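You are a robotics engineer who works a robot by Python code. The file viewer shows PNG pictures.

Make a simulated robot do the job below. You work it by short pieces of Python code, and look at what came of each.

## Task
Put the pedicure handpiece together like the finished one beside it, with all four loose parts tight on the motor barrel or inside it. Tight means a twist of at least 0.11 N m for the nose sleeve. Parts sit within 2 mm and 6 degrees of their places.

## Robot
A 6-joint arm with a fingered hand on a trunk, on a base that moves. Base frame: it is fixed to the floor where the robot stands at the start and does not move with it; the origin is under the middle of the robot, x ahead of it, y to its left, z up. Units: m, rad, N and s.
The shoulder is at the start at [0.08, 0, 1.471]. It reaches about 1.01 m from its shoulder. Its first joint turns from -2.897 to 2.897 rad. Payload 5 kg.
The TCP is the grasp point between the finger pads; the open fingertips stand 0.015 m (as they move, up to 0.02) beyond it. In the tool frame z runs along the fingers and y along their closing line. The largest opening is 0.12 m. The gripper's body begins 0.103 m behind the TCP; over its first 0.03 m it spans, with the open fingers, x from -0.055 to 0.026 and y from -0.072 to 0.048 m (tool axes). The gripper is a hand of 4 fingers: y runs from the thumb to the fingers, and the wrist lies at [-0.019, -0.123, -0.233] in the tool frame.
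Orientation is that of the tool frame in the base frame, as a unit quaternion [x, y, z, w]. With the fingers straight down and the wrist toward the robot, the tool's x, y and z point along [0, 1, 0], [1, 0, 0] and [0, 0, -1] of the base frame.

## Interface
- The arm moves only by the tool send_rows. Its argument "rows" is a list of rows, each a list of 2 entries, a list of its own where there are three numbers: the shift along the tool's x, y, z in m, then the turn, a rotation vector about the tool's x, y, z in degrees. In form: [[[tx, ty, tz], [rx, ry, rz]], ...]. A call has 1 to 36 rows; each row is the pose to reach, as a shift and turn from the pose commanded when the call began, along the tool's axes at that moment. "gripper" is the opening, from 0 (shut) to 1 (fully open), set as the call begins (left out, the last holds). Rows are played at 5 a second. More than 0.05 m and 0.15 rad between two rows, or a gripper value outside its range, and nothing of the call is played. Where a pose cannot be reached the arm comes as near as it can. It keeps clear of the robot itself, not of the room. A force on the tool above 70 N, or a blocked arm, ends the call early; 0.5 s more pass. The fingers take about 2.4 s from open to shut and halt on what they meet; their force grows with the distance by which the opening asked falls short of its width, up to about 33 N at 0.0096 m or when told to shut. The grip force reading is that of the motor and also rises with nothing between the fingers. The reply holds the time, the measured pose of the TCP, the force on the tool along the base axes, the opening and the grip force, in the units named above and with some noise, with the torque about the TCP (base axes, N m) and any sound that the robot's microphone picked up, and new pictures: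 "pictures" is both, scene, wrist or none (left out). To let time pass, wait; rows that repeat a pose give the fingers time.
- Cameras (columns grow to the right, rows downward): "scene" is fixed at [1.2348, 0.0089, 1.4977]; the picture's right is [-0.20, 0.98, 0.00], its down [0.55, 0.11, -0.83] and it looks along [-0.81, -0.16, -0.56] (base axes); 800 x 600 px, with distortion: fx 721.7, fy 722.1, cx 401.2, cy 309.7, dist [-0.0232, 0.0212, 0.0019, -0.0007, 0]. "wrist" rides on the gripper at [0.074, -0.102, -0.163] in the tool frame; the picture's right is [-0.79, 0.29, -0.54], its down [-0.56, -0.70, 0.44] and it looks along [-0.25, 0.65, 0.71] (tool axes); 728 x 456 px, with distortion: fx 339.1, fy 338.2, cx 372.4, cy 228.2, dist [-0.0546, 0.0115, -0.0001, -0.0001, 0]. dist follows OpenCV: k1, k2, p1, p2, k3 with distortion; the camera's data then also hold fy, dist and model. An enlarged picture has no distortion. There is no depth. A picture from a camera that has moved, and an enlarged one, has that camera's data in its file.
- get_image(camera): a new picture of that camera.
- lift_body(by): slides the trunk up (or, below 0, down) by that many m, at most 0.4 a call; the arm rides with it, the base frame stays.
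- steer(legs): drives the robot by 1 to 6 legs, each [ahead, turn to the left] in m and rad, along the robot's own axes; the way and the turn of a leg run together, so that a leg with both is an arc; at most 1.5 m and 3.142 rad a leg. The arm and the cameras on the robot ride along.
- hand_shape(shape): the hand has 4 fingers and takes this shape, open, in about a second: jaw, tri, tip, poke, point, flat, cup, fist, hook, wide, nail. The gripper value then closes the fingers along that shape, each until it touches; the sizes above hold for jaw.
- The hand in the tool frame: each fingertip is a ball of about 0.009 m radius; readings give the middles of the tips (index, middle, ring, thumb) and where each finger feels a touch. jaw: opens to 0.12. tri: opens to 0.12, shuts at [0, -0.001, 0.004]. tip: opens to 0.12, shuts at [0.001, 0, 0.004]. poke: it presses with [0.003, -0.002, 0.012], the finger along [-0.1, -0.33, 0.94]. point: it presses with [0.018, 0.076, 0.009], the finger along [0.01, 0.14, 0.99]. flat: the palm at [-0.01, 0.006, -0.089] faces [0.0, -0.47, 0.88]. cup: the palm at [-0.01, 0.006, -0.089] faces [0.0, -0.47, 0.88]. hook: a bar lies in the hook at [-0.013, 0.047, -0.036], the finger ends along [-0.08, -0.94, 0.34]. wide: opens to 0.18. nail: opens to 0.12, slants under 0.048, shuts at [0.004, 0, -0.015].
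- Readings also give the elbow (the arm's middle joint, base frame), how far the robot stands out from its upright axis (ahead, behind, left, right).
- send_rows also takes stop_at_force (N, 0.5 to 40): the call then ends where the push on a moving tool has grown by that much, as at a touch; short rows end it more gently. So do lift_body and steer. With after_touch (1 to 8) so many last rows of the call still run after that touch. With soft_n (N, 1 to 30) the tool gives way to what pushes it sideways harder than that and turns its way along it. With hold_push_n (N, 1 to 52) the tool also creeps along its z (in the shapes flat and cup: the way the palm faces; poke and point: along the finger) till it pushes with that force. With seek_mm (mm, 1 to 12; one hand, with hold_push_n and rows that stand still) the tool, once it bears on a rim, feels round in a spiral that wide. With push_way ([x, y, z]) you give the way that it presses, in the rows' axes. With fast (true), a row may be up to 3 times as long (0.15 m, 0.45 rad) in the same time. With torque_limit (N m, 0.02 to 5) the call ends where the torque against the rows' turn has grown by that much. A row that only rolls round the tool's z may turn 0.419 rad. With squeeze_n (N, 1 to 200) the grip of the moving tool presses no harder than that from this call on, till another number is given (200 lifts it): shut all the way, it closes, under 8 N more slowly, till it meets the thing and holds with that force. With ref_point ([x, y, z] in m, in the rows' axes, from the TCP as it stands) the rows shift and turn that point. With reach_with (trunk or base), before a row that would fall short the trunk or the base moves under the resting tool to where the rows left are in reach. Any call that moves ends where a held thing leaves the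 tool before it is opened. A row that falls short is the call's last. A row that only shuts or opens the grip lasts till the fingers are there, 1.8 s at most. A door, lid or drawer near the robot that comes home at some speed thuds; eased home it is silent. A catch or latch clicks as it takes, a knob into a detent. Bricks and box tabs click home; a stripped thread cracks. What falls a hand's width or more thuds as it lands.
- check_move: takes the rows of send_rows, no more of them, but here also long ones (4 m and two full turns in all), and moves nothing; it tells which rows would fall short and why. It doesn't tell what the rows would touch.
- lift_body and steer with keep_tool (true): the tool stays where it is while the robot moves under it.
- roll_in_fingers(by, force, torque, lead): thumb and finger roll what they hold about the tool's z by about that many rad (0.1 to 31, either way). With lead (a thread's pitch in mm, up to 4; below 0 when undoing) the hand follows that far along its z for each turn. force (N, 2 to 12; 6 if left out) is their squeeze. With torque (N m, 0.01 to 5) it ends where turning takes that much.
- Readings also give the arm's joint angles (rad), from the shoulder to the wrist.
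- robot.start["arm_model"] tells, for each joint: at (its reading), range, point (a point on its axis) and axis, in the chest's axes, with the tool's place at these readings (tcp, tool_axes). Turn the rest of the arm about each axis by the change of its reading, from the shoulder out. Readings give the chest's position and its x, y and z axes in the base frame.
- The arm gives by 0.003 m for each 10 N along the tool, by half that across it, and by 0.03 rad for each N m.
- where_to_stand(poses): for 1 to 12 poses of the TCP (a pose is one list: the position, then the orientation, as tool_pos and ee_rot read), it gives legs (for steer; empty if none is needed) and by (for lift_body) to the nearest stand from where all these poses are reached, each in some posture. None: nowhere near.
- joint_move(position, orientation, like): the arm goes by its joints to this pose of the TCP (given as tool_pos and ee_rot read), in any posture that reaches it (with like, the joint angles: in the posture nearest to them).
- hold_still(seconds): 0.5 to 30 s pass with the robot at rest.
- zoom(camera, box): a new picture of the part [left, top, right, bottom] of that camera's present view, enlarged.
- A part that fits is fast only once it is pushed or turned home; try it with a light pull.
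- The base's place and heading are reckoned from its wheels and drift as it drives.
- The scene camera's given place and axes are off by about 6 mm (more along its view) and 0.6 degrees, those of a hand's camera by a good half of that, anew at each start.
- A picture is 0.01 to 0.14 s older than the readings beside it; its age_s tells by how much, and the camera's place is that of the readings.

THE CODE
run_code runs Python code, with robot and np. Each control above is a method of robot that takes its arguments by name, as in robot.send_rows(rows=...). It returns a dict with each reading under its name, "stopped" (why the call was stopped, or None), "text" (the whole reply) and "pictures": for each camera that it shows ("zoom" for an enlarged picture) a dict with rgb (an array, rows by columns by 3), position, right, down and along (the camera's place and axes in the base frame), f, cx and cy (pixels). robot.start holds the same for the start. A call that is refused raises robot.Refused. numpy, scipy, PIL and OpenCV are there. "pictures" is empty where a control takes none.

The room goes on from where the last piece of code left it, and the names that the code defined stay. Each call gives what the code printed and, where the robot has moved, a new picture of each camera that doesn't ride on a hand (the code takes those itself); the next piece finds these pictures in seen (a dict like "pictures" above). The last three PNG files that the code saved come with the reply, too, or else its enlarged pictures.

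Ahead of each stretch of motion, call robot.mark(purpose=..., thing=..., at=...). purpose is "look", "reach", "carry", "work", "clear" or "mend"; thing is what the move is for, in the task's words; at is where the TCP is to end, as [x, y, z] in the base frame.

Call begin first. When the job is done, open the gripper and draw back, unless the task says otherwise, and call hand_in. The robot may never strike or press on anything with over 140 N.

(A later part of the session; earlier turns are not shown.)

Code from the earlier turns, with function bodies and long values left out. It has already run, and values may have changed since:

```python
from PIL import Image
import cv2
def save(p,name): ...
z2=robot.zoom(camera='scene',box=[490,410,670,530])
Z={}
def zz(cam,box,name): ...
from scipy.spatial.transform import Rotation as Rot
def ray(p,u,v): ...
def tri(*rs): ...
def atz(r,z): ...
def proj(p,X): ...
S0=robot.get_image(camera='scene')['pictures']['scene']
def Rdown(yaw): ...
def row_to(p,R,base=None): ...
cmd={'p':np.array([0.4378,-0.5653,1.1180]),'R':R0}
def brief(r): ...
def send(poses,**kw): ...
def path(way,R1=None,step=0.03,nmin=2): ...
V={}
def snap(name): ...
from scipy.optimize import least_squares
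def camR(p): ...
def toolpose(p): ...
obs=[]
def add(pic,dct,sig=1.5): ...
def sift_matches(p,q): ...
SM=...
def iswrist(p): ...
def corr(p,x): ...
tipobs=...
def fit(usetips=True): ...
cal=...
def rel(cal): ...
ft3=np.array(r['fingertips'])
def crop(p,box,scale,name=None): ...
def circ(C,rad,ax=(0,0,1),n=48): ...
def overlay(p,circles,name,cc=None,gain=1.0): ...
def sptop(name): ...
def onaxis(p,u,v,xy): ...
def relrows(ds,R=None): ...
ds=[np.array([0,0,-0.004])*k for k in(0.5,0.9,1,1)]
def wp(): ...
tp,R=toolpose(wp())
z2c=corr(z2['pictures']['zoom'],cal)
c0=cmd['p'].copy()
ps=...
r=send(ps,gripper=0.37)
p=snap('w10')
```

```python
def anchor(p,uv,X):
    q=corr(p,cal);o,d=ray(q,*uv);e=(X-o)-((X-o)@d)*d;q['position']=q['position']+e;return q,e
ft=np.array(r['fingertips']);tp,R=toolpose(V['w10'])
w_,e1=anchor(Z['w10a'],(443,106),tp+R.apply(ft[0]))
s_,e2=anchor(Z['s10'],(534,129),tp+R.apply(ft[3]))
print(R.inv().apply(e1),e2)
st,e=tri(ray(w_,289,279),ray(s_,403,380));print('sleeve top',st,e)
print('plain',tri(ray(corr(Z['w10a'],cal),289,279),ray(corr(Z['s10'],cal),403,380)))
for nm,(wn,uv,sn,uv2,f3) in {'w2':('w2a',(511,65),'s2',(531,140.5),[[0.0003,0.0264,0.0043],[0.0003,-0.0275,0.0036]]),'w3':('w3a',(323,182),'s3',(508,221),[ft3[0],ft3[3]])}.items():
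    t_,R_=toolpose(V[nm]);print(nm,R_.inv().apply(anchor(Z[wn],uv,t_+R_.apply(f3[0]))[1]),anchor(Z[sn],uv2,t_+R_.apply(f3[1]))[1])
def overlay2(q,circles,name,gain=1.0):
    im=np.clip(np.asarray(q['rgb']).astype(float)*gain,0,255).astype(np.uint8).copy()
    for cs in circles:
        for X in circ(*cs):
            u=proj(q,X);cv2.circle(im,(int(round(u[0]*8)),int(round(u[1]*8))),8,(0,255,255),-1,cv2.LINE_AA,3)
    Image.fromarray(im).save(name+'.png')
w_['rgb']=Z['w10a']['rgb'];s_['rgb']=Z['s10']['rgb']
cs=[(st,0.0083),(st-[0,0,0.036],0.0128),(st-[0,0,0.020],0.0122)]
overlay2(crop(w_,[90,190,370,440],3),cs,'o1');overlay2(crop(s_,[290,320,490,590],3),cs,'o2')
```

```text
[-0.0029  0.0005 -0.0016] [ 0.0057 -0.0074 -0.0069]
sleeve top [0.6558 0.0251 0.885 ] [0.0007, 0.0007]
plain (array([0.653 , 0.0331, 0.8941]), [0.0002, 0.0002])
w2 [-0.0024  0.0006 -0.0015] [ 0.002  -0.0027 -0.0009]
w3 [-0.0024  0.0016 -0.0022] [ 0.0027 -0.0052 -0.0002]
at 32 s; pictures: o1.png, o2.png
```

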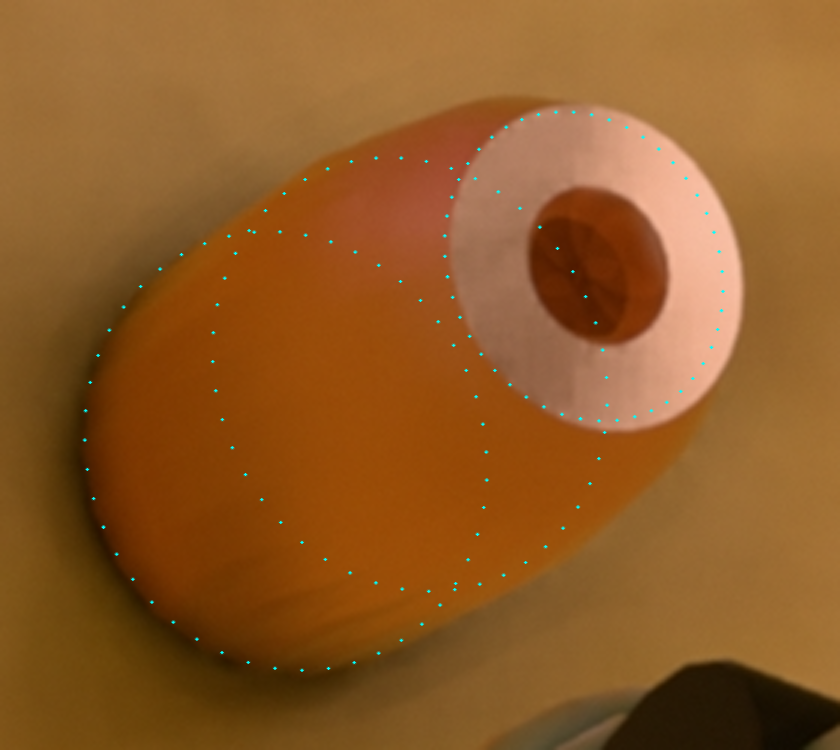

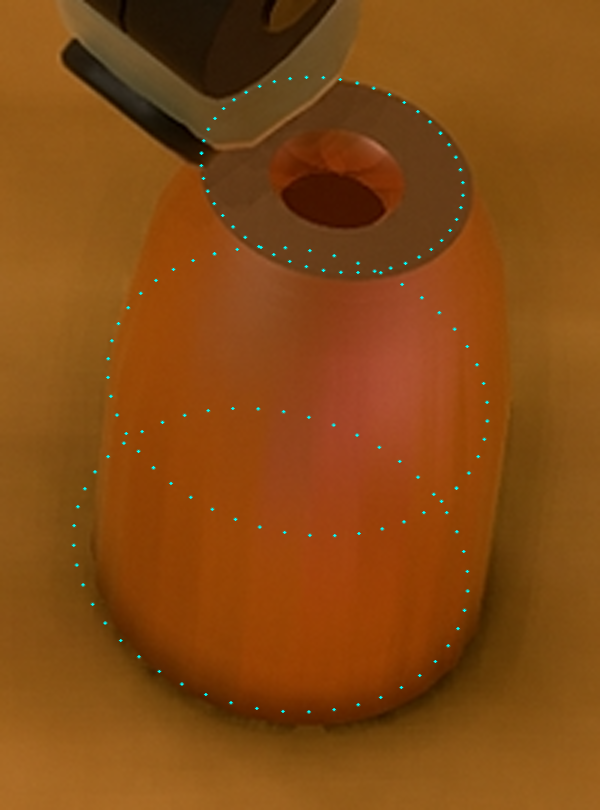

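```python
zp=z2['pictures']['zoom']
add(Z['w3a'],{'sp':(309,284),'k++':(14,257)});add(Z['s3'],{'sp':(434,259)})
add(Z['w5a'],{'ba':(220,348)});add(Z['w6a'],{'ba':(269,360)})
add(Z['w10a'],{'sl':(289,279),'pink':(213,91)});add(Z['s10'],{'sl':(403,380)});add(zp,{'pink':(89,545)})
tipobs+=[(Z['w3a'],V['w3'],ft3[0],323,182,4),(Z['s3'],V['w3'],ft3[0],371,331,4),(Z['s3'],V['w3'],ft3[3],508,221,4),(Z['w10a'],V['w10'],ft[0],443,106,4),(Z['s10'],V['w10'],ft[3],534,129,4)]
f9=np.array([[0.0009,0.0209,0.0047],[0.0005,-0.0231,0.004]])
tipobs+=[(Z['q5'],V['w9'],f9[1],513,230,6),(Z['q5'],V['w9'],f9[0],290,380,6)]
def fit2(sp=0.0007,sr=0.0015):
    names=sorted({o[0] for o in obs})
    X0=np.array([tri(*[ray(o[1],o[2],o[3]) for o in obs if o[0]==n])[0] for n in names])
    pics={id(o[1]):o[1] for o in obs}
    for t in tipobs: pics[id(t[0])]=t[0];pics[id(t[1])]=t[1]
    SMs=SM[::4]
    for m in SMs: pics[id(m[0])]=m[0];pics[id(m[2])]=m[2]
    key=lambda p:tuple(np.round(p['position'],4))
    views=sorted({key(p) for p in pics.values() if iswrist(p)});nv=len(views)
    und=lambda p,u:camR(p).T@ray(p,*u)[1]
    SMd=[(id(p),und(p,u),id(q),und(q,v)) for p,u,q,v in SMs]
    def res(x):
        dv=x[12:12+6*nv].reshape(-1,6);Xs=x[12+6*nv:].reshape(-1,3);e=[];C={};TP={}
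        for k,p in pics.items():
            q=corr(p,x)
            if iswrist(p):
                d=dv[views.index(key(p))];tp,R=toolpose(p);dR=Rot.from_rotvec(d[3:])
                q['position']=tp+d[:3]+dR.apply(q['position']-tp)
                for a_ in('right','down','along'):q[a_]=dR.apply(q[a_])
                TP[k]=(tp+d[:3],dR*R)
            C[k]=q
        Ms={k:camR(p) for k,p in C.items()}
        for n,p,u,v,s in obs: e+=list((proj(C[id(p)],Xs[names.index(n)])-[u,v])/s)
        for p,wp_,t,u,v,s in tipobs:
            tp,R=TP[id(wp_)];e+=list((proj(C[id(p)],tp+R.apply(t))-[u,v])/s)
        for i,d1,j,d2 in SMd:
            bl=C[j]['position']-C[i]['position'];a1=Ms[i]@d1;a2=Ms[j]@d2
            n1=np.cross(bl,a1);n2=np.cross(bl,a2);e.append(n1@a2/np.sqrt(n1@n1+n2@n2)*339/0.4)
        e+=list(x[0:3]/0.003)+list(x[3:6]/0.005)+list(x[6:9]/0.007)+list(x[9:12]/0.009)+list(dv[:,:3].ravel()/sp)+list(dv[:,3:].ravel()/sr)
        return np.array(e)
    s=least_squares(res,np.r_[np.zeros(12+6*nv),X0.ravel()],x_scale=0.001,max_nfev=8)
    print('cal',s.x[:12]*1000,'\nrms',np.sqrt(np.mean(s.fun[:2*len(obs)]**2)),'tips',np.round(s.fun[2*len(obs):2*len(obs)+2*len(tipobs)],1))
    for v_,d in zip(views,s.x[12:12+6*nv].reshape(-1,6)):print(np.array(v_),np.round(d*1000,1))
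    return s.x[:12],dict(zip(names,s.x[12+6*nv:].reshape(-1,3)))
cal_old=cal.copy()
cal,PT=fit2()
for k in('sp','ma','ba','fs','sl','pink','k++','t++','T++'):print(k,PT[k])
w_,e1=anchor(Z['w10a'],(443,106),tp+R.apply(ft[0]));s_,e2=anchor(Z['s10'],(534,129),tp+R.apply(ft[3]))
print(R.inv().apply(e1),e2)
st,e=tri(ray(w_,289,279),ray(s_,403,380));print('sleeve top',st,e)
```

```text
cal [-1.8138  2.3275 -0.2709  2.8215  1.6367 -3.3177  8.457  -3.6412  1.9937 -3.5014 -1.7724  4.8308] 
rms 0.41353891747917965 tips [-0.4  0.4 -0.2  1.1 -0.1 -1.1  0.2  0.8 -0.6 -1.2  0.6 -1.1 -0.5  0.   0.8  0.7  0.3  1.   0.5  0.3  0.6  0.2 -0.7 -0.2]
[ 0.3357 -0.4916  1.2808] [-0.3  0.3  0.2  0.5  0.2  0.4]
[ 0.4309 -0.3052  1.2022] [-0.6 -0.6  0.  -0.6  0.2  0.3]
[ 0.4925 -0.2401  1.1082] [ 1.1 -0.8 -0.1 -0.4  0.1 -0.2]
[ 0.4981 -0.2455  1.0676] [ 0.   1.3 -0.1  0.2 -0.1  0.1]
[0.589  0.1436 1.0853] [-0.1 -0.2  0.   0.   0.   0.1]
[ 0.6122 -0.2531  1.1422] [ 0.  -0.4  0.2 -0.1 -0.  -0. ]
[ 0.6128 -0.253   1.1125] [-0.   0.1 -0.   0.   0.   0.1]
[ 0.6215 -0.2585  1.1661] [-0.2  0.5 -0.3  0.2  0.1 -0. ]
sp [ 0.5606 -0.3542  0.9058]
ma [ 0.5661 -0.4047  0.8978]
ba [ 0.6818 -0.3674  0.9355]
fs [ 0.6882 -0.4525  0.9652]
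sl [0.6561 0.0243 0.8866]
pink [0.7029 0.017  0.8516]
k++ [ 0.5733 -0.3285  0.8675]
t++ [ 0.5686 -0.3068  0.852 ]
T++ [ 0.6883 -0.3029  0.853 ]
[-0.0005 -0.0004  0.0001] [ 0.0002  0.0007 -0.0002]
sleeve top [0.6558 0.0246 0.8862] [0.0005, 0.0005]
at 32 s; pictures: none, as the robot has not moved
```

```python
tgt=np.array([0.6565,0.0240,0.8715])
r=send(path([tgt+[-0.001,0.0005,0.03],tgt],step=0.015));brief(r)
p=snap('w11');tp,R=toolpose(p);print(tp,(cmd['R'].inv()*R).as_rotvec(degrees=True))
zz('wrist',[290,240,450,340],'w11a')
zz('scene',[455,425,588,525],'s11')
```

```text
{'t': 33.3, 'stopped': None, 'tool_pos': [0.6552, 0.0223, 0.8707], 'ee_rot': [0.857, 0.516, 0.001, 0.0], 'contact_force': [-0.3, 0.0, 0.6], 'ft_torque': [-0.05, 0.01, 0.0], 'opening': 0.0399, 'gripper_force': 0.1, 'fingertips': [[-0.0009, 0.0314, 0.0055], [-0.0104, -0.0041, -0.0561], [-0.0325, -0.008, -0.0661], [0.0003, -0.0315, 0.0043]]}
[0.6549 0.0237 0.8702] [-0.1052 -0.0258 -0.1013]
w11a (453, 728, 3) {'position': array([0.599 , 0.1373, 1.0328]), 'right': array([-0.1156, -0.831 ,  0.5442]), 'down': array([-0.8807, -0.1677, -0.4431]), 'along': array([ 0.4595, -0.5304, -0.7125]), 'f': 1517.1, 'cx': 374.8, 'cy': -52.9, 'age_s': 0.021}
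s11 (602, 800, 3) {'position': array([1.2348, 0.0089, 1.4977]), 'right': array([-0.1977,  0.9803,  0.    ]), 'down': array([ 0.548 ,  0.1105, -0.8291]), 'along': array([-0.8128, -0.1639, -0.559 ]), 'f': 4325.1, 'cx': -322.9, 'cy': -690.2, 'age_s': 0.028}
at 33 s; pictures: scene, w11.png, w11a.png, s11.png
```

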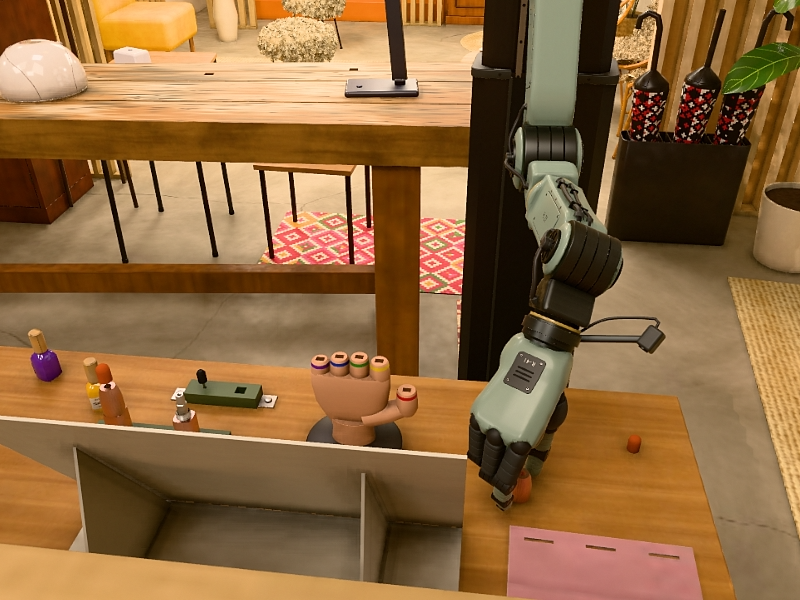

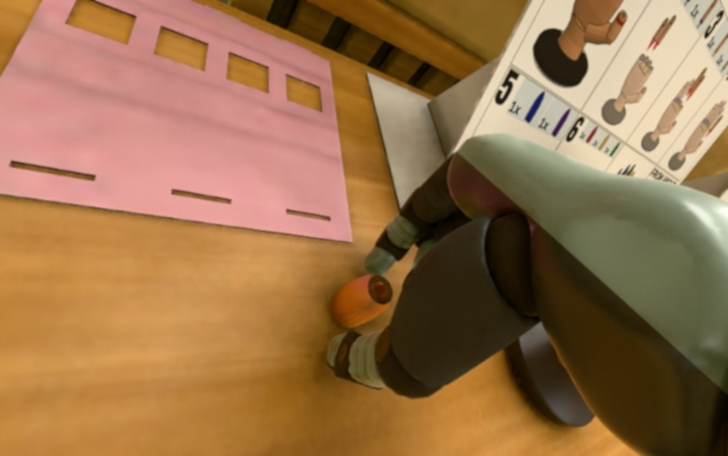

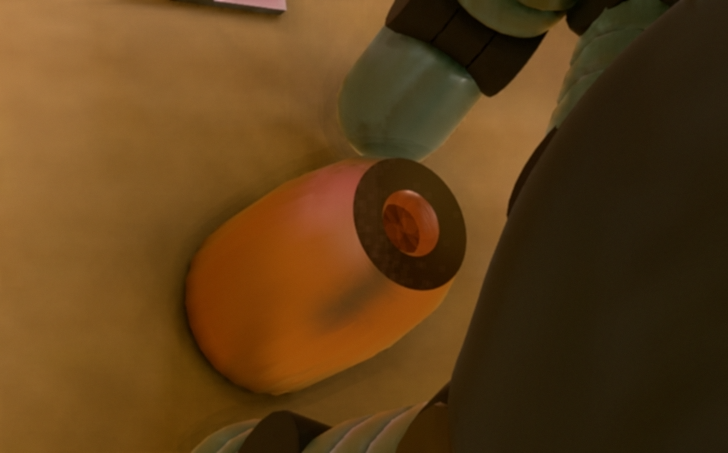

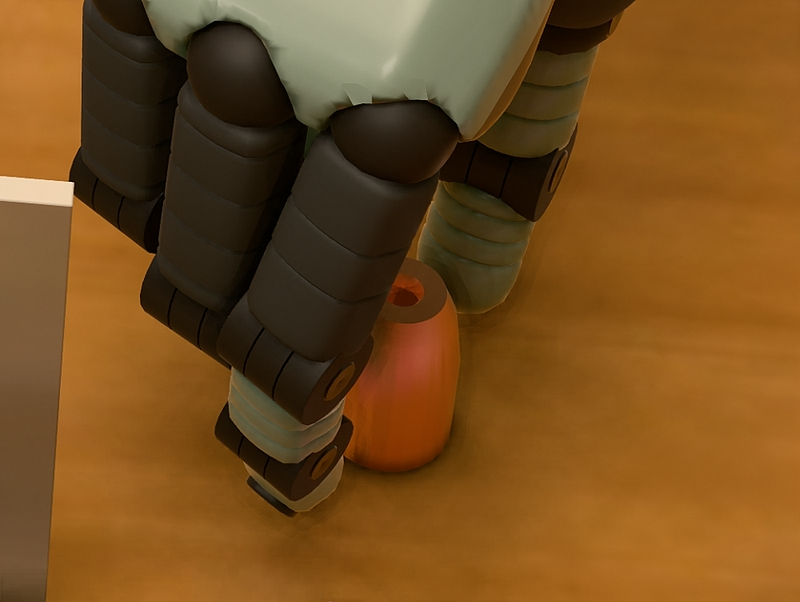

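```python
w_=corr(Z['w11a'],cal);s_=corr(Z['s11'],cal)
st,e=tri(ray(w_,410,224),ray(s_,403,290));print(st,e,'in tool',R.inv().apply(st-tp))
w_,e1=anchor(Z['w11a'],(397,106),tp+R.apply(ft[0]));s_,e2=anchor(Z['s11'],(467,266),tp+R.apply(ft[3]))
st,e=tri(ray(w_,410,224),ray(s_,403,290));print(e1,e2,st,e,'in tool',R.inv().apply(st-tp))
```

```text
[0.6563 0.0247 0.8865] [0.0003, 0.0003] in tool [ 0.0015  0.0008 -0.0163]
[-0.0006 -0.0003 -0.0001] [-0.0001  0.0017  0.0002] [0.6557 0.0257 0.8869] [0.0005, 0.0005] in tool [ 0.0022 -0.0002 -0.0167]
at 33 s; pictures: none, as the robot has not moved
```

```python
t=cmd['p']+cmd['R'].apply([0.001,0.0006,0])
r=send([(t,cmd['R'])]*6,gripper=0.0,squeeze_n=9); print(r['text'])
p=snap('w12');tp,R=toolpose(p);print(tp)
zz('wrist',[290,240,450,340],'w12a')
zz('scene',[455,425,588,525],'s12')
```

```text
t: 35.0
tool_pos: [0.6552, 0.0253, 0.8717]
ee_rot: [0.857, 0.516, 0.001, 0.001]
contact_force: [0.2, 1.3, 0.0]
mean force: [0.02, 0.17, 0.19]
ft_torque: [0.0, -0.01, 0.0]
opening: 0.0203
gripper_force: 9.1
shape: tip
fingertips: [[0.0022, 0.0194, 0.0041], [-0.011, -0.0037, -0.0619], [-0.0327, -0.0083, -0.0725], [0.0007, -0.0187, 0.0026]]
touch: [[0.0006, 0.0113, 0.0053], -, -, [-0.0003, -0.0114, 0.003]]
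joint angles: [-0.141, 0.204, 0.0, 1.55, -0.387, -1.227, 0.661]
elbow: [0.1995, 0.0184, 1.083]
joints allow a turn about the tool's z of: [1.745, -2.443]
trunk travel left (down, up): [-0.75, 0.09]
robot x, y, heading: [-0.0025, 0.0006, -0.002]
stands out: [0.708, 0.296, 0.338, 0.338]
chest position: [-0.0005, -0.0005, 1.4706]
chest axes: [[1.0, 0.0, 0.0], [0.0, 1.0, 0.0], [0.0, 0.0, 1.0]]
[0.6571 0.0242 0.8703]
w12a (453, 728, 3) {'position': array([0.6006, 0.1378, 1.0327]), 'right': array([-0.1172, -0.8312,  0.5434]), 'down': array([-0.8792, -0.1677, -0.446 ]), 'along': array([ 0.4618, -0.5301, -0.7112]), 'f': 1517.1, 'cx': 374.8, 'cy': -52.9, 'age_s': 0.035}
s12 (602, 800, 3) {'position': array([1.2348, 0.0089, 1.4977]), 'right': array([-0.1977,  0.9803,  0.    ]), 'down': array([ 0.548 ,  0.1105, -0.8291]), 'along': array([-0.8128, -0.1639, -0.559 ]), 'f': 4325.1, 'cx': -322.9, 'cy': -690.2, 'age_s': 0.042}
at 35 s; pictures: scene, w12.png, w12a.png, s12.png
```

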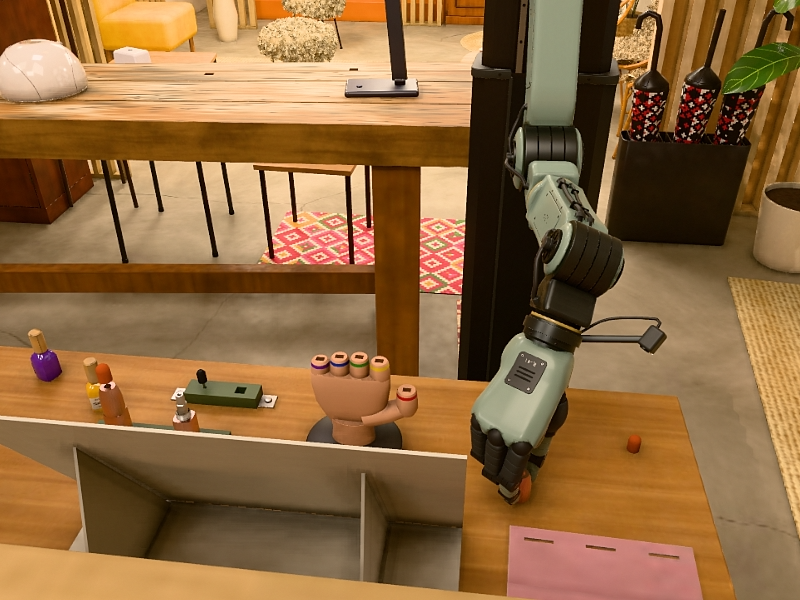

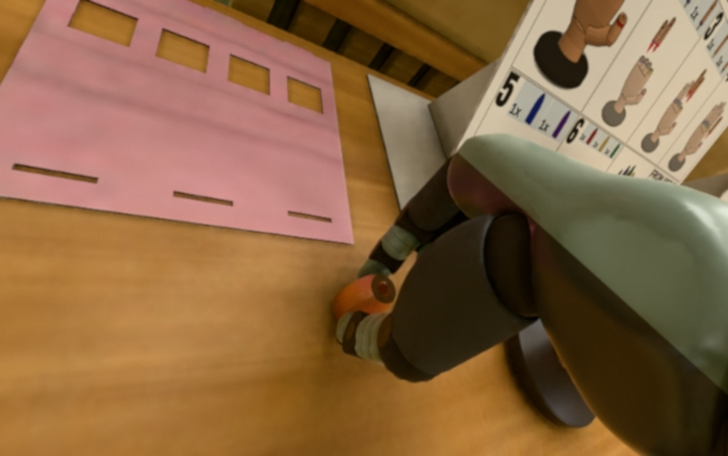

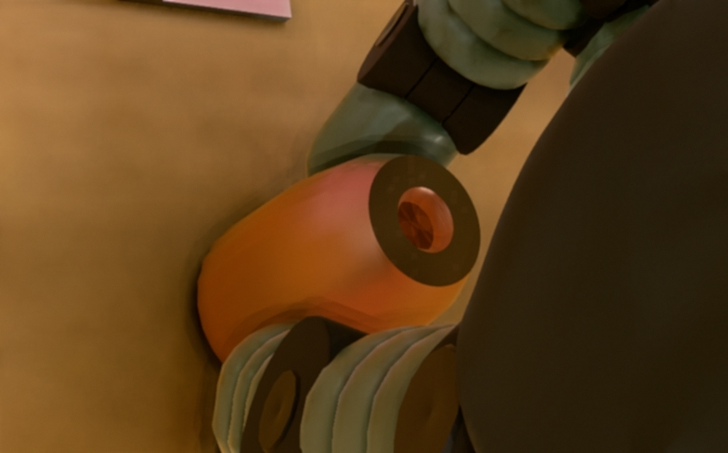

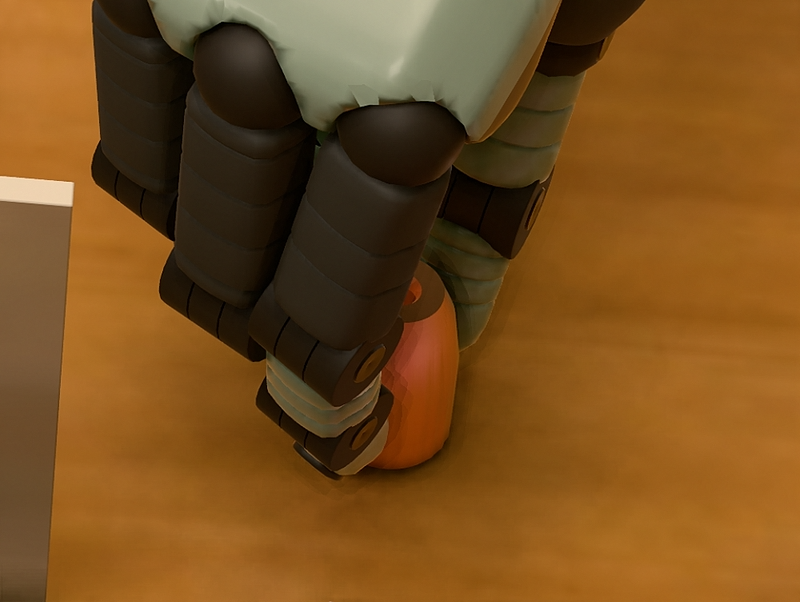

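```python
robot.mark(purpose='carry',thing='nose sleeve onto the motor barrel',at=[0.6818,-0.3675,0.955])
c0=cmd['p'].copy()
ps=path([c0+[0,0,0.035],[0.655,0.005,0.97],[0.654,-0.07,1.045],[0.660,-0.21,1.06],[0.676,-0.335,1.04],[0.6818,-0.366,1.008],[0.682,-0.3675,0.989]],Rdown(-22),step=0.034)
print(len(ps))
r=send(ps);print(r['text'])
p=snap('w13');tp,R=toolpose(p);print(tp,(cmd['R'].inv()*R).as_rotvec(degrees=True))
zz('wrist',[285,260,425,348],'w13a')
zz('scene',[115,345,248,445],'s13')
```

```text
24
t: 40.4
tool_pos: [0.6809, -0.3685, 0.9884]
ee_rot: [0.829, 0.559, 0.001, 0.0]
contact_force: [0.0, -0.6, 0.7]
ft_torque: [0.01, -0.03, 0.01]
opening: 0.0202
gripper_force: 8.9
shape: tip
fingertips: [[0.0022, 0.0194, 0.0041], [-0.0108, -0.0027, -0.0689], [-0.0327, -0.0048, -0.0783], [0.0007, -0.0187, 0.0026]]
touch: [[0.0021, 0.0124, 0.0049], -, -, [0.0003, -0.0106, 0.0033]]
joint angles: [0.618, 0.572, 0.0, 1.323, 0.147, -1.265, -0.229]
elbow: [0.2866, -0.1463, 1.1505]
joints allow a turn about the tool's z of: [1.745, -1.047]
trunk travel left (down, up): [-0.75, 0.09]
robot x, y, heading: [-0.0025, 0.0006, -0.002]
stands out: [0.734, 0.296, 0.338, 0.436]
chest position: [-0.0004, -0.0007, 1.4706]
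chest axes: [[1.0, 0.0, 0.0], [0.0, 1.0, 0.0001], [0.0, -0.0001, 1.0]]
[ 0.6817 -0.3683  0.9891] [-0.0249  0.1944  0.0644]
w13a (453, 728, 3) {'position': array([ 0.6145, -0.2616,  1.1521]), 'right': array([-0.0305, -0.8407,  0.5407]), 'down': array([-0.859 , -0.2545, -0.4443]), 'along': array([ 0.5111, -0.4781, -0.7143]), 'f': 1718.9, 'cx': 453.2, 'cy': -161.9, 'age_s': 0.044}
s13 (602, 800, 3) {'position': array([1.2348, 0.0089, 1.4977]), 'right': array([-0.1977,  0.9803,  0.    ]), 'down': array([ 0.548 ,  0.1105, -0.8291]), 'along': array([-0.8128, -0.1639, -0.559 ]), 'f': 4322.5, 'cx': 1717.7, 'cy': -209.9, 'age_s': 0.051}
at 40 s; pictures: scene, w13.png, w13a.png, s13.png
```

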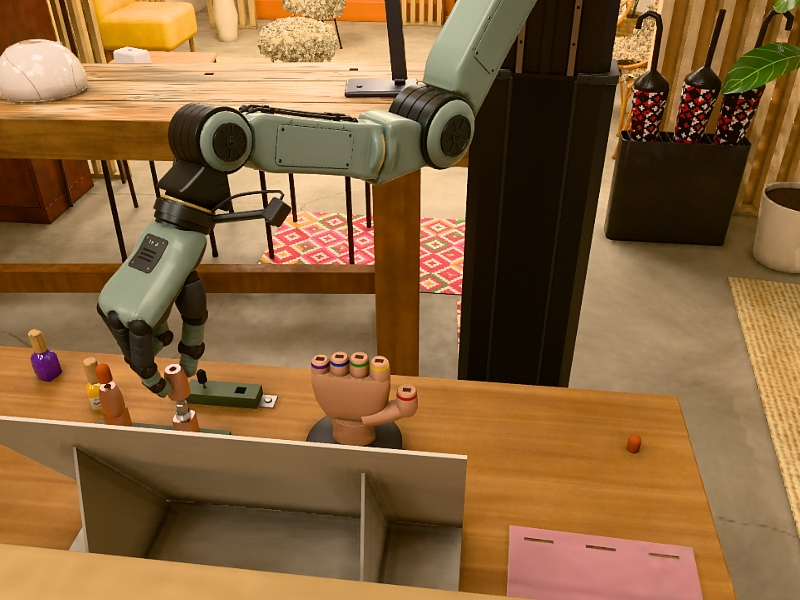

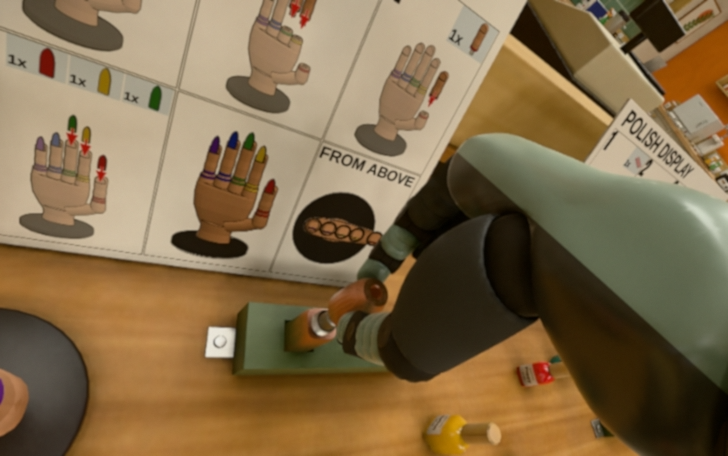

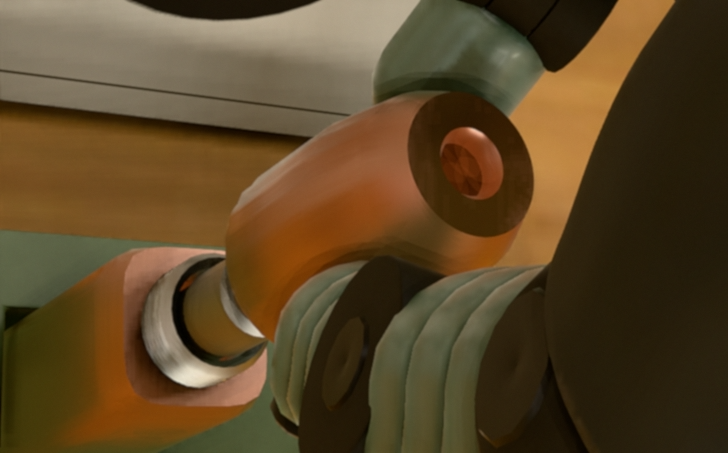

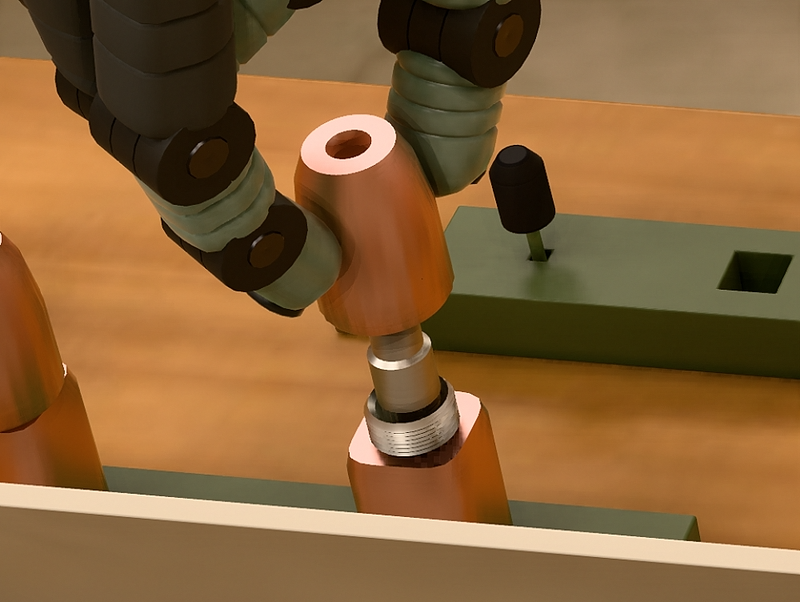

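```python
def cw(name):
    q=corr(Z[name],cal);q['rgb']=Z[name]['rgb'];return q
def edge_d(q,C,rad,ax,uv):
    # distance, in the circle's plane, of the pixel's ray from the circle
    o,d=ray(q,*uv);X=o+d*((C-o)@ax)/(d@ax);return np.linalg.norm(X-C)-rad
s_=cw('s13');w_=cw('w13a')
st,e=tri(ray(s_,348.5,144.5),ray(w_,470.5,164));print('top',st,e,R.inv().apply(st-tp))
E=[(s_,uv) for uv in[(322,312),(335,329),(360,336),(390,334),(420,323),(445,302)]]+[(w_,uv) for uv in[(226,250),(228,275),(238,303),(255,327)]]
def fb(x):
    ax=np.array([x[0],x[1],1]);ax/=np.linalg.norm(ax);C=st-ax*x[2]
    return [edge_d(q,C,x[3],ax,uv)*1000 for q,uv in E]+[(x[2]-0.036)*1000,(x[3]-0.0125)*1000]
s=least_squares(fb,[0,0,0.036,0.0125]);print(s.x,np.round(s.fun,2))
ax=np.array([s.x[0],s.x[1],1]);ax/=np.linalg.norm(ax);sb=st-ax*s.x[2];print('bottom',sb)
nb,e=tri(ray(s_,411,400),ray(w_,219,310));print('neck',nb,e)
cs=[(st,0.0084,ax),(sb,s.x[3],ax),(nb,0.008),(nb-[0,0,0.0075],0.0081),(nb+[0,0,0.012],0.006)]
overlay2(crop(s_,[270,100,510,480],2.5),cs,'o1');overlay2(crop(w_,[120,80,550,410],2.5),cs,'o2',1.3)
```

```text
top [ 0.6835 -0.3671  0.9998] [0.0004, 0.0004] [ 0.0019  0.0012 -0.0107]
[ 0.0046 -0.0146  0.0363  0.0121] [-0.4  -0.03  0.06  0.19  0.29  0.35 -0.74 -0.38 -0.03  0.26  0.35 -0.42]
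bottom [ 0.6833 -0.3665  0.9634]
neck [ 0.6829 -0.3671  0.9363] [0.0006, 0.0006]
at 40 s; pictures: o1.png, o2.png
```

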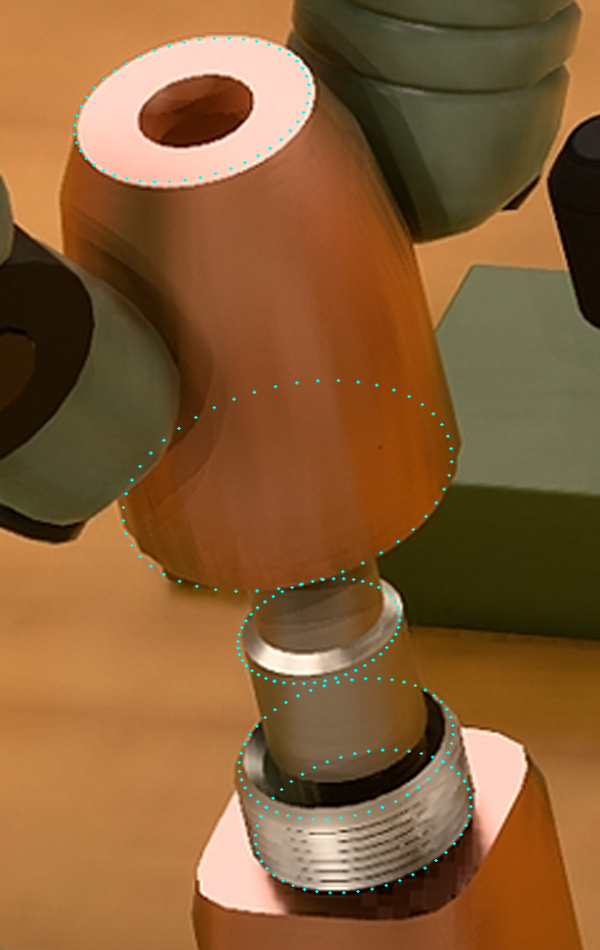

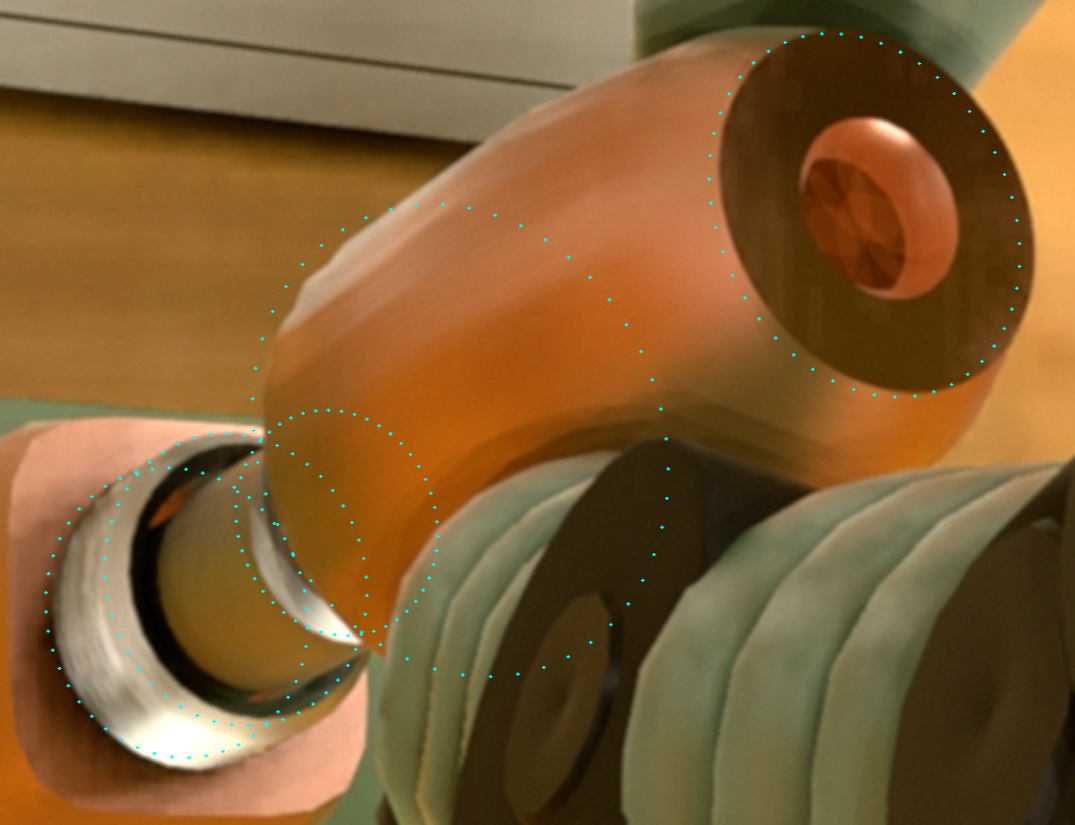

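```python
c0=cmd['p']+[-0.0007,-0.0005,0]
ps=[(c0+[0,0,-dz],cmd['R']) for dz in [0.002,0.006,0.010,0.014,0.018,0.021,0.024,0.026,0.028,0.0295,0.031,0.0325,0.034,0.0355,0.037]]
r=send(ps,stop_at_force=2.5); print(r['text'])
p=snap('w14');tp,R=toolpose(p);print(tp)
zz('wrist',[285,260,425,348],'w14a')
zz('scene',[90,350,223,450],'s14')
```

```text
t: 43.6
tool_pos: [0.6798, -0.3683, 0.9578]
ee_rot: [0.829, 0.559, 0.001, 0.0]
contact_force: [-0.3, -1.0, 0.7]
ft_torque: [0.01, -0.04, -0.01]
opening: 0.0206
gripper_force: 9.2
shape: tip
fingertips: [[0.0022, 0.0194, 0.0041], [-0.0108, -0.0027, -0.0689], [-0.0327, -0.0048, -0.0783], [0.0013, -0.0179, 0.0031]]
touch: [[0.002, 0.0119, 0.0044], -, -, [0.0004, -0.0108, 0.0027]]
joint angles: [0.618, 0.557, 0.0, 1.258, 0.152, -1.183, -0.243]
elbow: [0.2782, -0.1443, 1.1465]
joints allow a turn about the tool's z of: [1.745, -1.047]
trunk travel left (down, up): [-0.75, 0.09]
robot x, y, heading: [-0.0025, 0.0006, -0.002]
stands out: [0.734, 0.296, 0.338, 0.436]
chest position: [-0.0007, -0.0007, 1.4706]
chest axes: [[1.0, 0.0, 0.0001], [0.0, 1.0, 0.0001], [-0.0001, -0.0001, 1.0]]
stopped in row 13: the force on the tool changed by as much as was asked; the commanded pose now lies on the row's line, as far along as the tool got
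[ 0.6806 -0.3685  0.9575]
w14a (453, 728, 3) {'position': array([ 0.6129, -0.2618,  1.1203]), 'right': array([-0.0312, -0.8406,  0.5406]), 'down': array([-0.8578, -0.2552, -0.4462]), 'along': array([ 0.5131, -0.4777, -0.7131]), 'f': 1718.9, 'cx': 453.2, 'cy': -161.9, 'age_s': 0.033}
s14 (602, 800, 3) {'position': array([1.2348, 0.0089, 1.4977]), 'right': array([-0.1977,  0.9803,  0.    ]), 'down': array([ 0.548 ,  0.1105, -0.8291]), 'along': array([-0.8128, -0.1639, -0.559 ]), 'f': 4319.8, 'cx': 1867.4, 'cy': -239.3, 'age_s': 0.039}
at 44 s; pictures: scene, w14.png, w14a.png, s14.png
```

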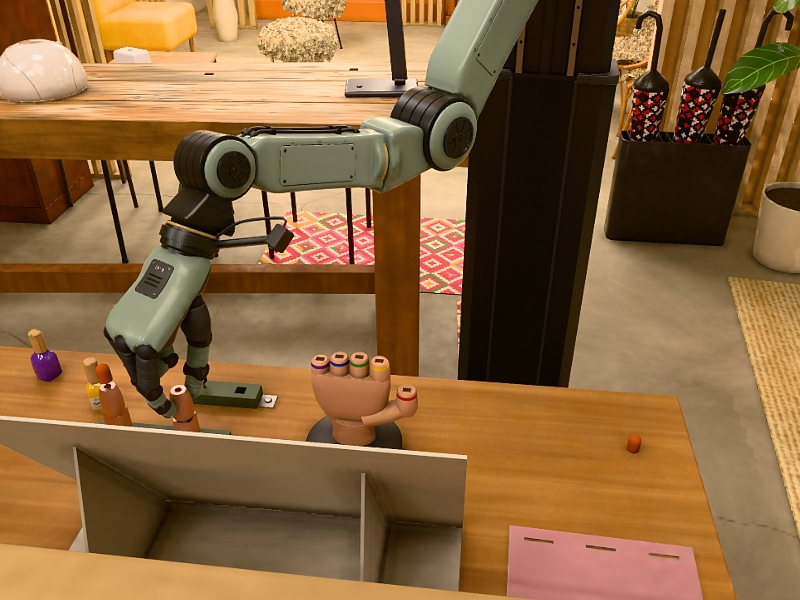

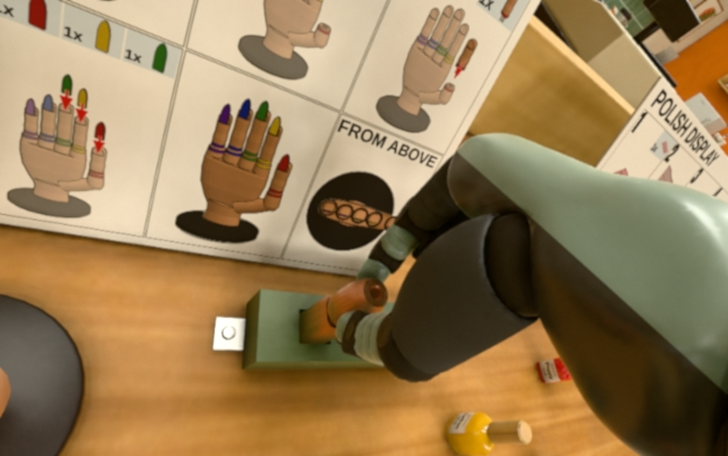

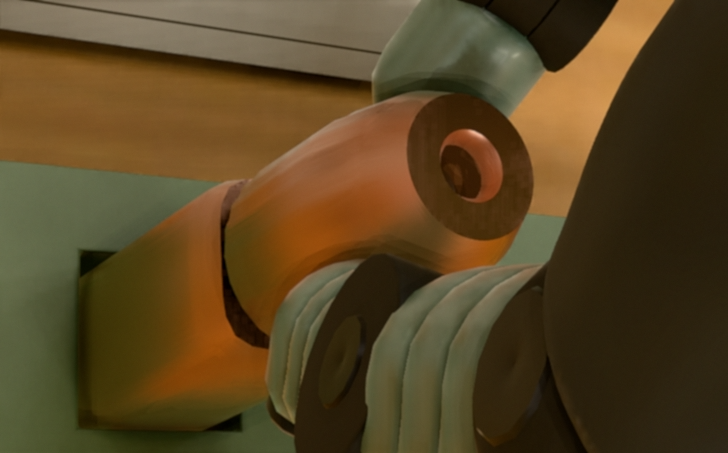

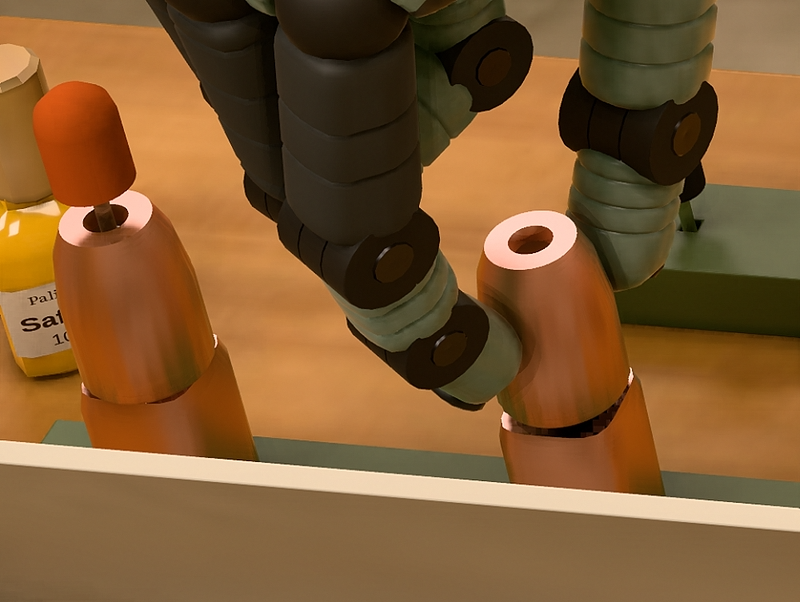

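```python
def gap(name):
    p=robot.zoom(camera='scene',box=[90,350,223,450])['pictures']['zoom'];Z[name]=p;save(p,name+'.png')
s_=cw('s14');w_=cw('w14a');print(tri(ray(s_,530.5,240),ray(w_,470,167)))
robot.mark(purpose='work',thing='screw the nose sleeve onto the motor barrel',at=[0.6806,-0.3685,0.9545])
r=robot.roll_in_fingers(by=12.5,force=6,torque=0.05,lead=1.0);print(r['text'])
p=snap('w15');tp,R=toolpose(p);print(tp,R.as_quat())
zz('wrist',[285,260,425,348],'w15a');gap('s15')
```

```text
(array([ 0.682 , -0.3674,  0.9682]), [0.0002, 0.0002])
t: 77.7
tool_pos: [0.68, -0.3682, 0.9552]
ee_rot: [0.829, 0.559, 0.001, 0.0]
contact_force: [-0.5, -1.1, 0.1]
ft_torque: [-0.01, 0.0, -0.02]
opening: 0.0215
gripper_force: 0.0
shape: tip
fingertips: [[0.0105, 0.0213, 0.0046], [-0.0113, -0.003, -0.0608], [-0.0337, -0.0067, -0.0703], [-0.0079, -0.0199, 0.0041]]
joint angles: [0.618, 0.555, 0.0, 1.255, 0.152, -1.18, -0.243]
elbow: [0.2838, -0.143, 1.1422]
trunk travel left (down, up): [-0.75, 0.09]
robot x, y, heading: [-0.0025, 0.0006, -0.002]
stands out: [0.737, 0.296, 0.338, 0.435]
chest position: [-0.0004, -0.0006, 1.4706]
chest axes: [[1.0, 0.0, 0.0], [0.0, 1.0, 0.0001], [0.0, -0.0001, 1.0]]
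fingers rolled: 12.514
strokes: 17
stopped: the twist at the wrist rose to the torque asked for
[ 0.6814 -0.3682  0.9557] [ 0.83    0.5578  0.0016 -0.0002]
w15a (453, 728, 3) {'position': array([ 0.6143, -0.2612,  1.1186]), 'right': array([-0.0329, -0.8401,  0.5414]), 'down': array([-0.8593, -0.2529, -0.4447]), 'along': array([ 0.5105, -0.4799, -0.7135]), 'f': 1718.9, 'cx': 453.2, 'cy': -161.9, 'age_s': 0.022}
at 78 s; pictures: scene, w15.png, w15a.png, s15.png
```

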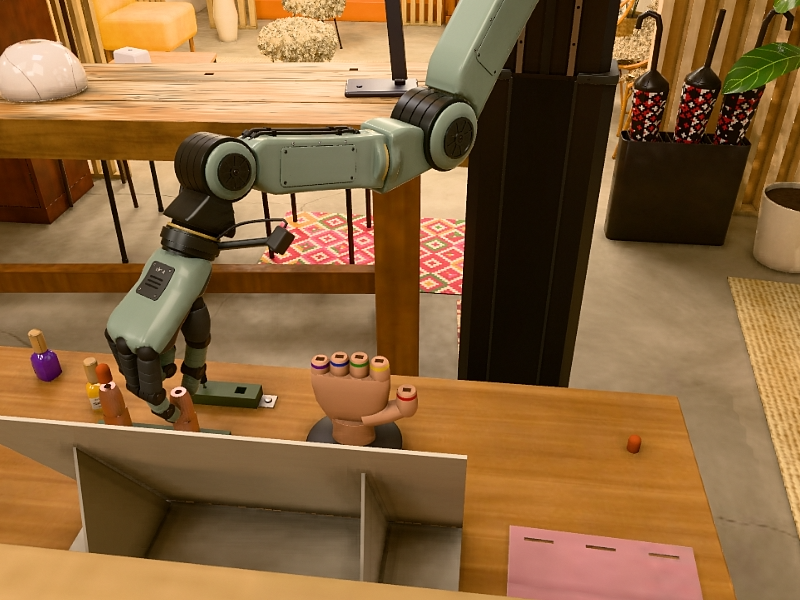

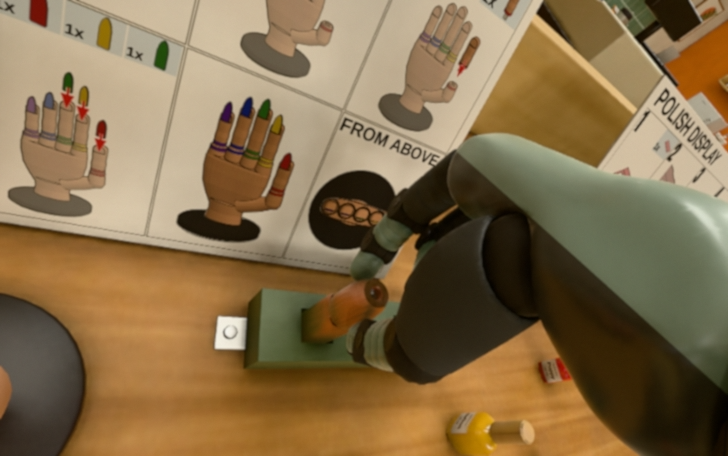

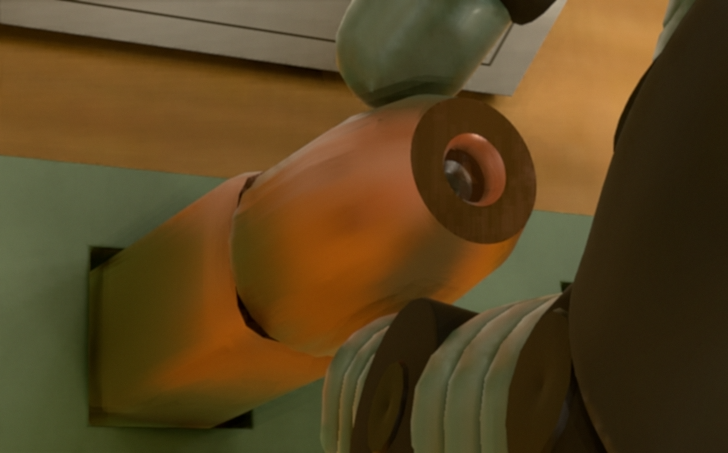

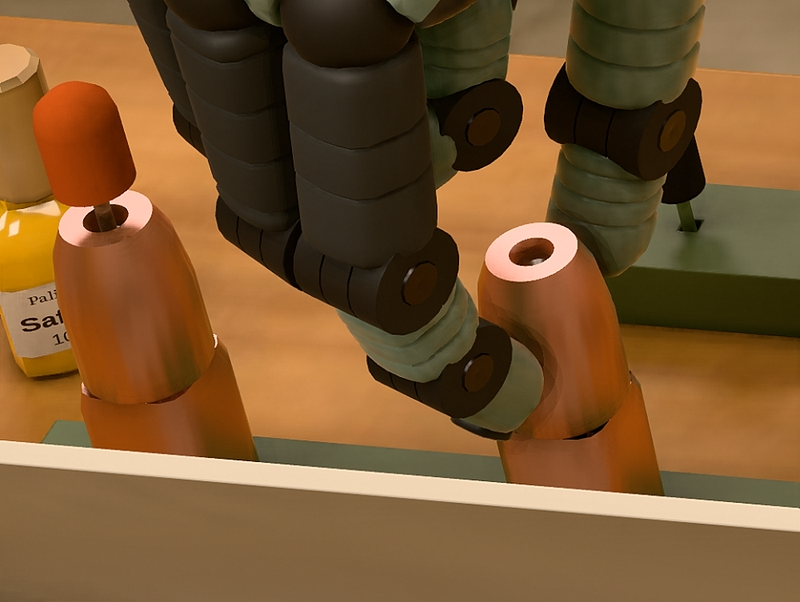

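```python
s_=cw('s15');w_=cw('w15a');print(tri(ray(s_,531.5,252),ray(w_,473,170)))
robot.mark(purpose='work',thing='tighten the nose sleeve',at=[0.681,-0.368,0.9555])
r=robot.roll_in_fingers(by=2.0,force=12,torque=0.15,lead=1.5);print(r['text'])
p=snap('w16');tp,R=toolpose(p);print(tp,R.as_quat())
zz('wrist',[285,260,425,348],'w16a');gap('s16')
```

```text
(array([ 0.6827, -0.3675,  0.966 ]), [0.0005, 0.0005])
t: 103.6
tool_pos: [0.6795, -0.3688, 0.9548]
ee_rot: [0.914, 0.405, 0.002, -0.001]
contact_force: [0.5, 0.4, 0.4]
mean force: [-0.05, -0.3, 0.14]
ft_torque: [-0.01, -0.02, 0.01]
opening: 0.0285
gripper_force: 0.0
shape: tip
fingertips: [[0.0014, 0.0231, 0.005], [-0.0114, -0.004, -0.0563], [-0.0334, -0.0086, -0.0659], [-0.0009, -0.0238, 0.0031]]
joint angles: [0.546, 0.538, 0.0, 1.285, -0.119, -1.19, 0.199]
elbow: [0.2871, -0.1245, 1.1427]
trunk travel left (down, up): [-0.75, 0.09]
robot x, y, heading: [-0.0025, 0.0006, -0.002]
stands out: [0.732, 0.296, 0.338, 0.439]
chest position: [-0.0004, -0.0007, 1.4706]
chest axes: [[1.0, 0.0, -0.0001], [0.0, 1.0, 0.0001], [0.0001, -0.0001, 1.0]]
fingers rolled: 2.007
strokes: 4
[ 0.6803 -0.3682  0.9528] [-0.9139 -0.4059 -0.0016  0.0038]
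w16a (453, 728, 3) {'position': array([ 0.6542, -0.2459,  1.1166]), 'right': array([-0.3152, -0.7825,  0.5369]), 'down': array([-0.8955,  0.058 , -0.4414]), 'along': array([ 0.3143, -0.6199, -0.719 ]), 'f': 1718.9, 'cx': 453.2, 'cy': -161.9, 'age_s': 0.036}
at 104 s; pictures: scene, w16.png, w16a.png, s16.png
```

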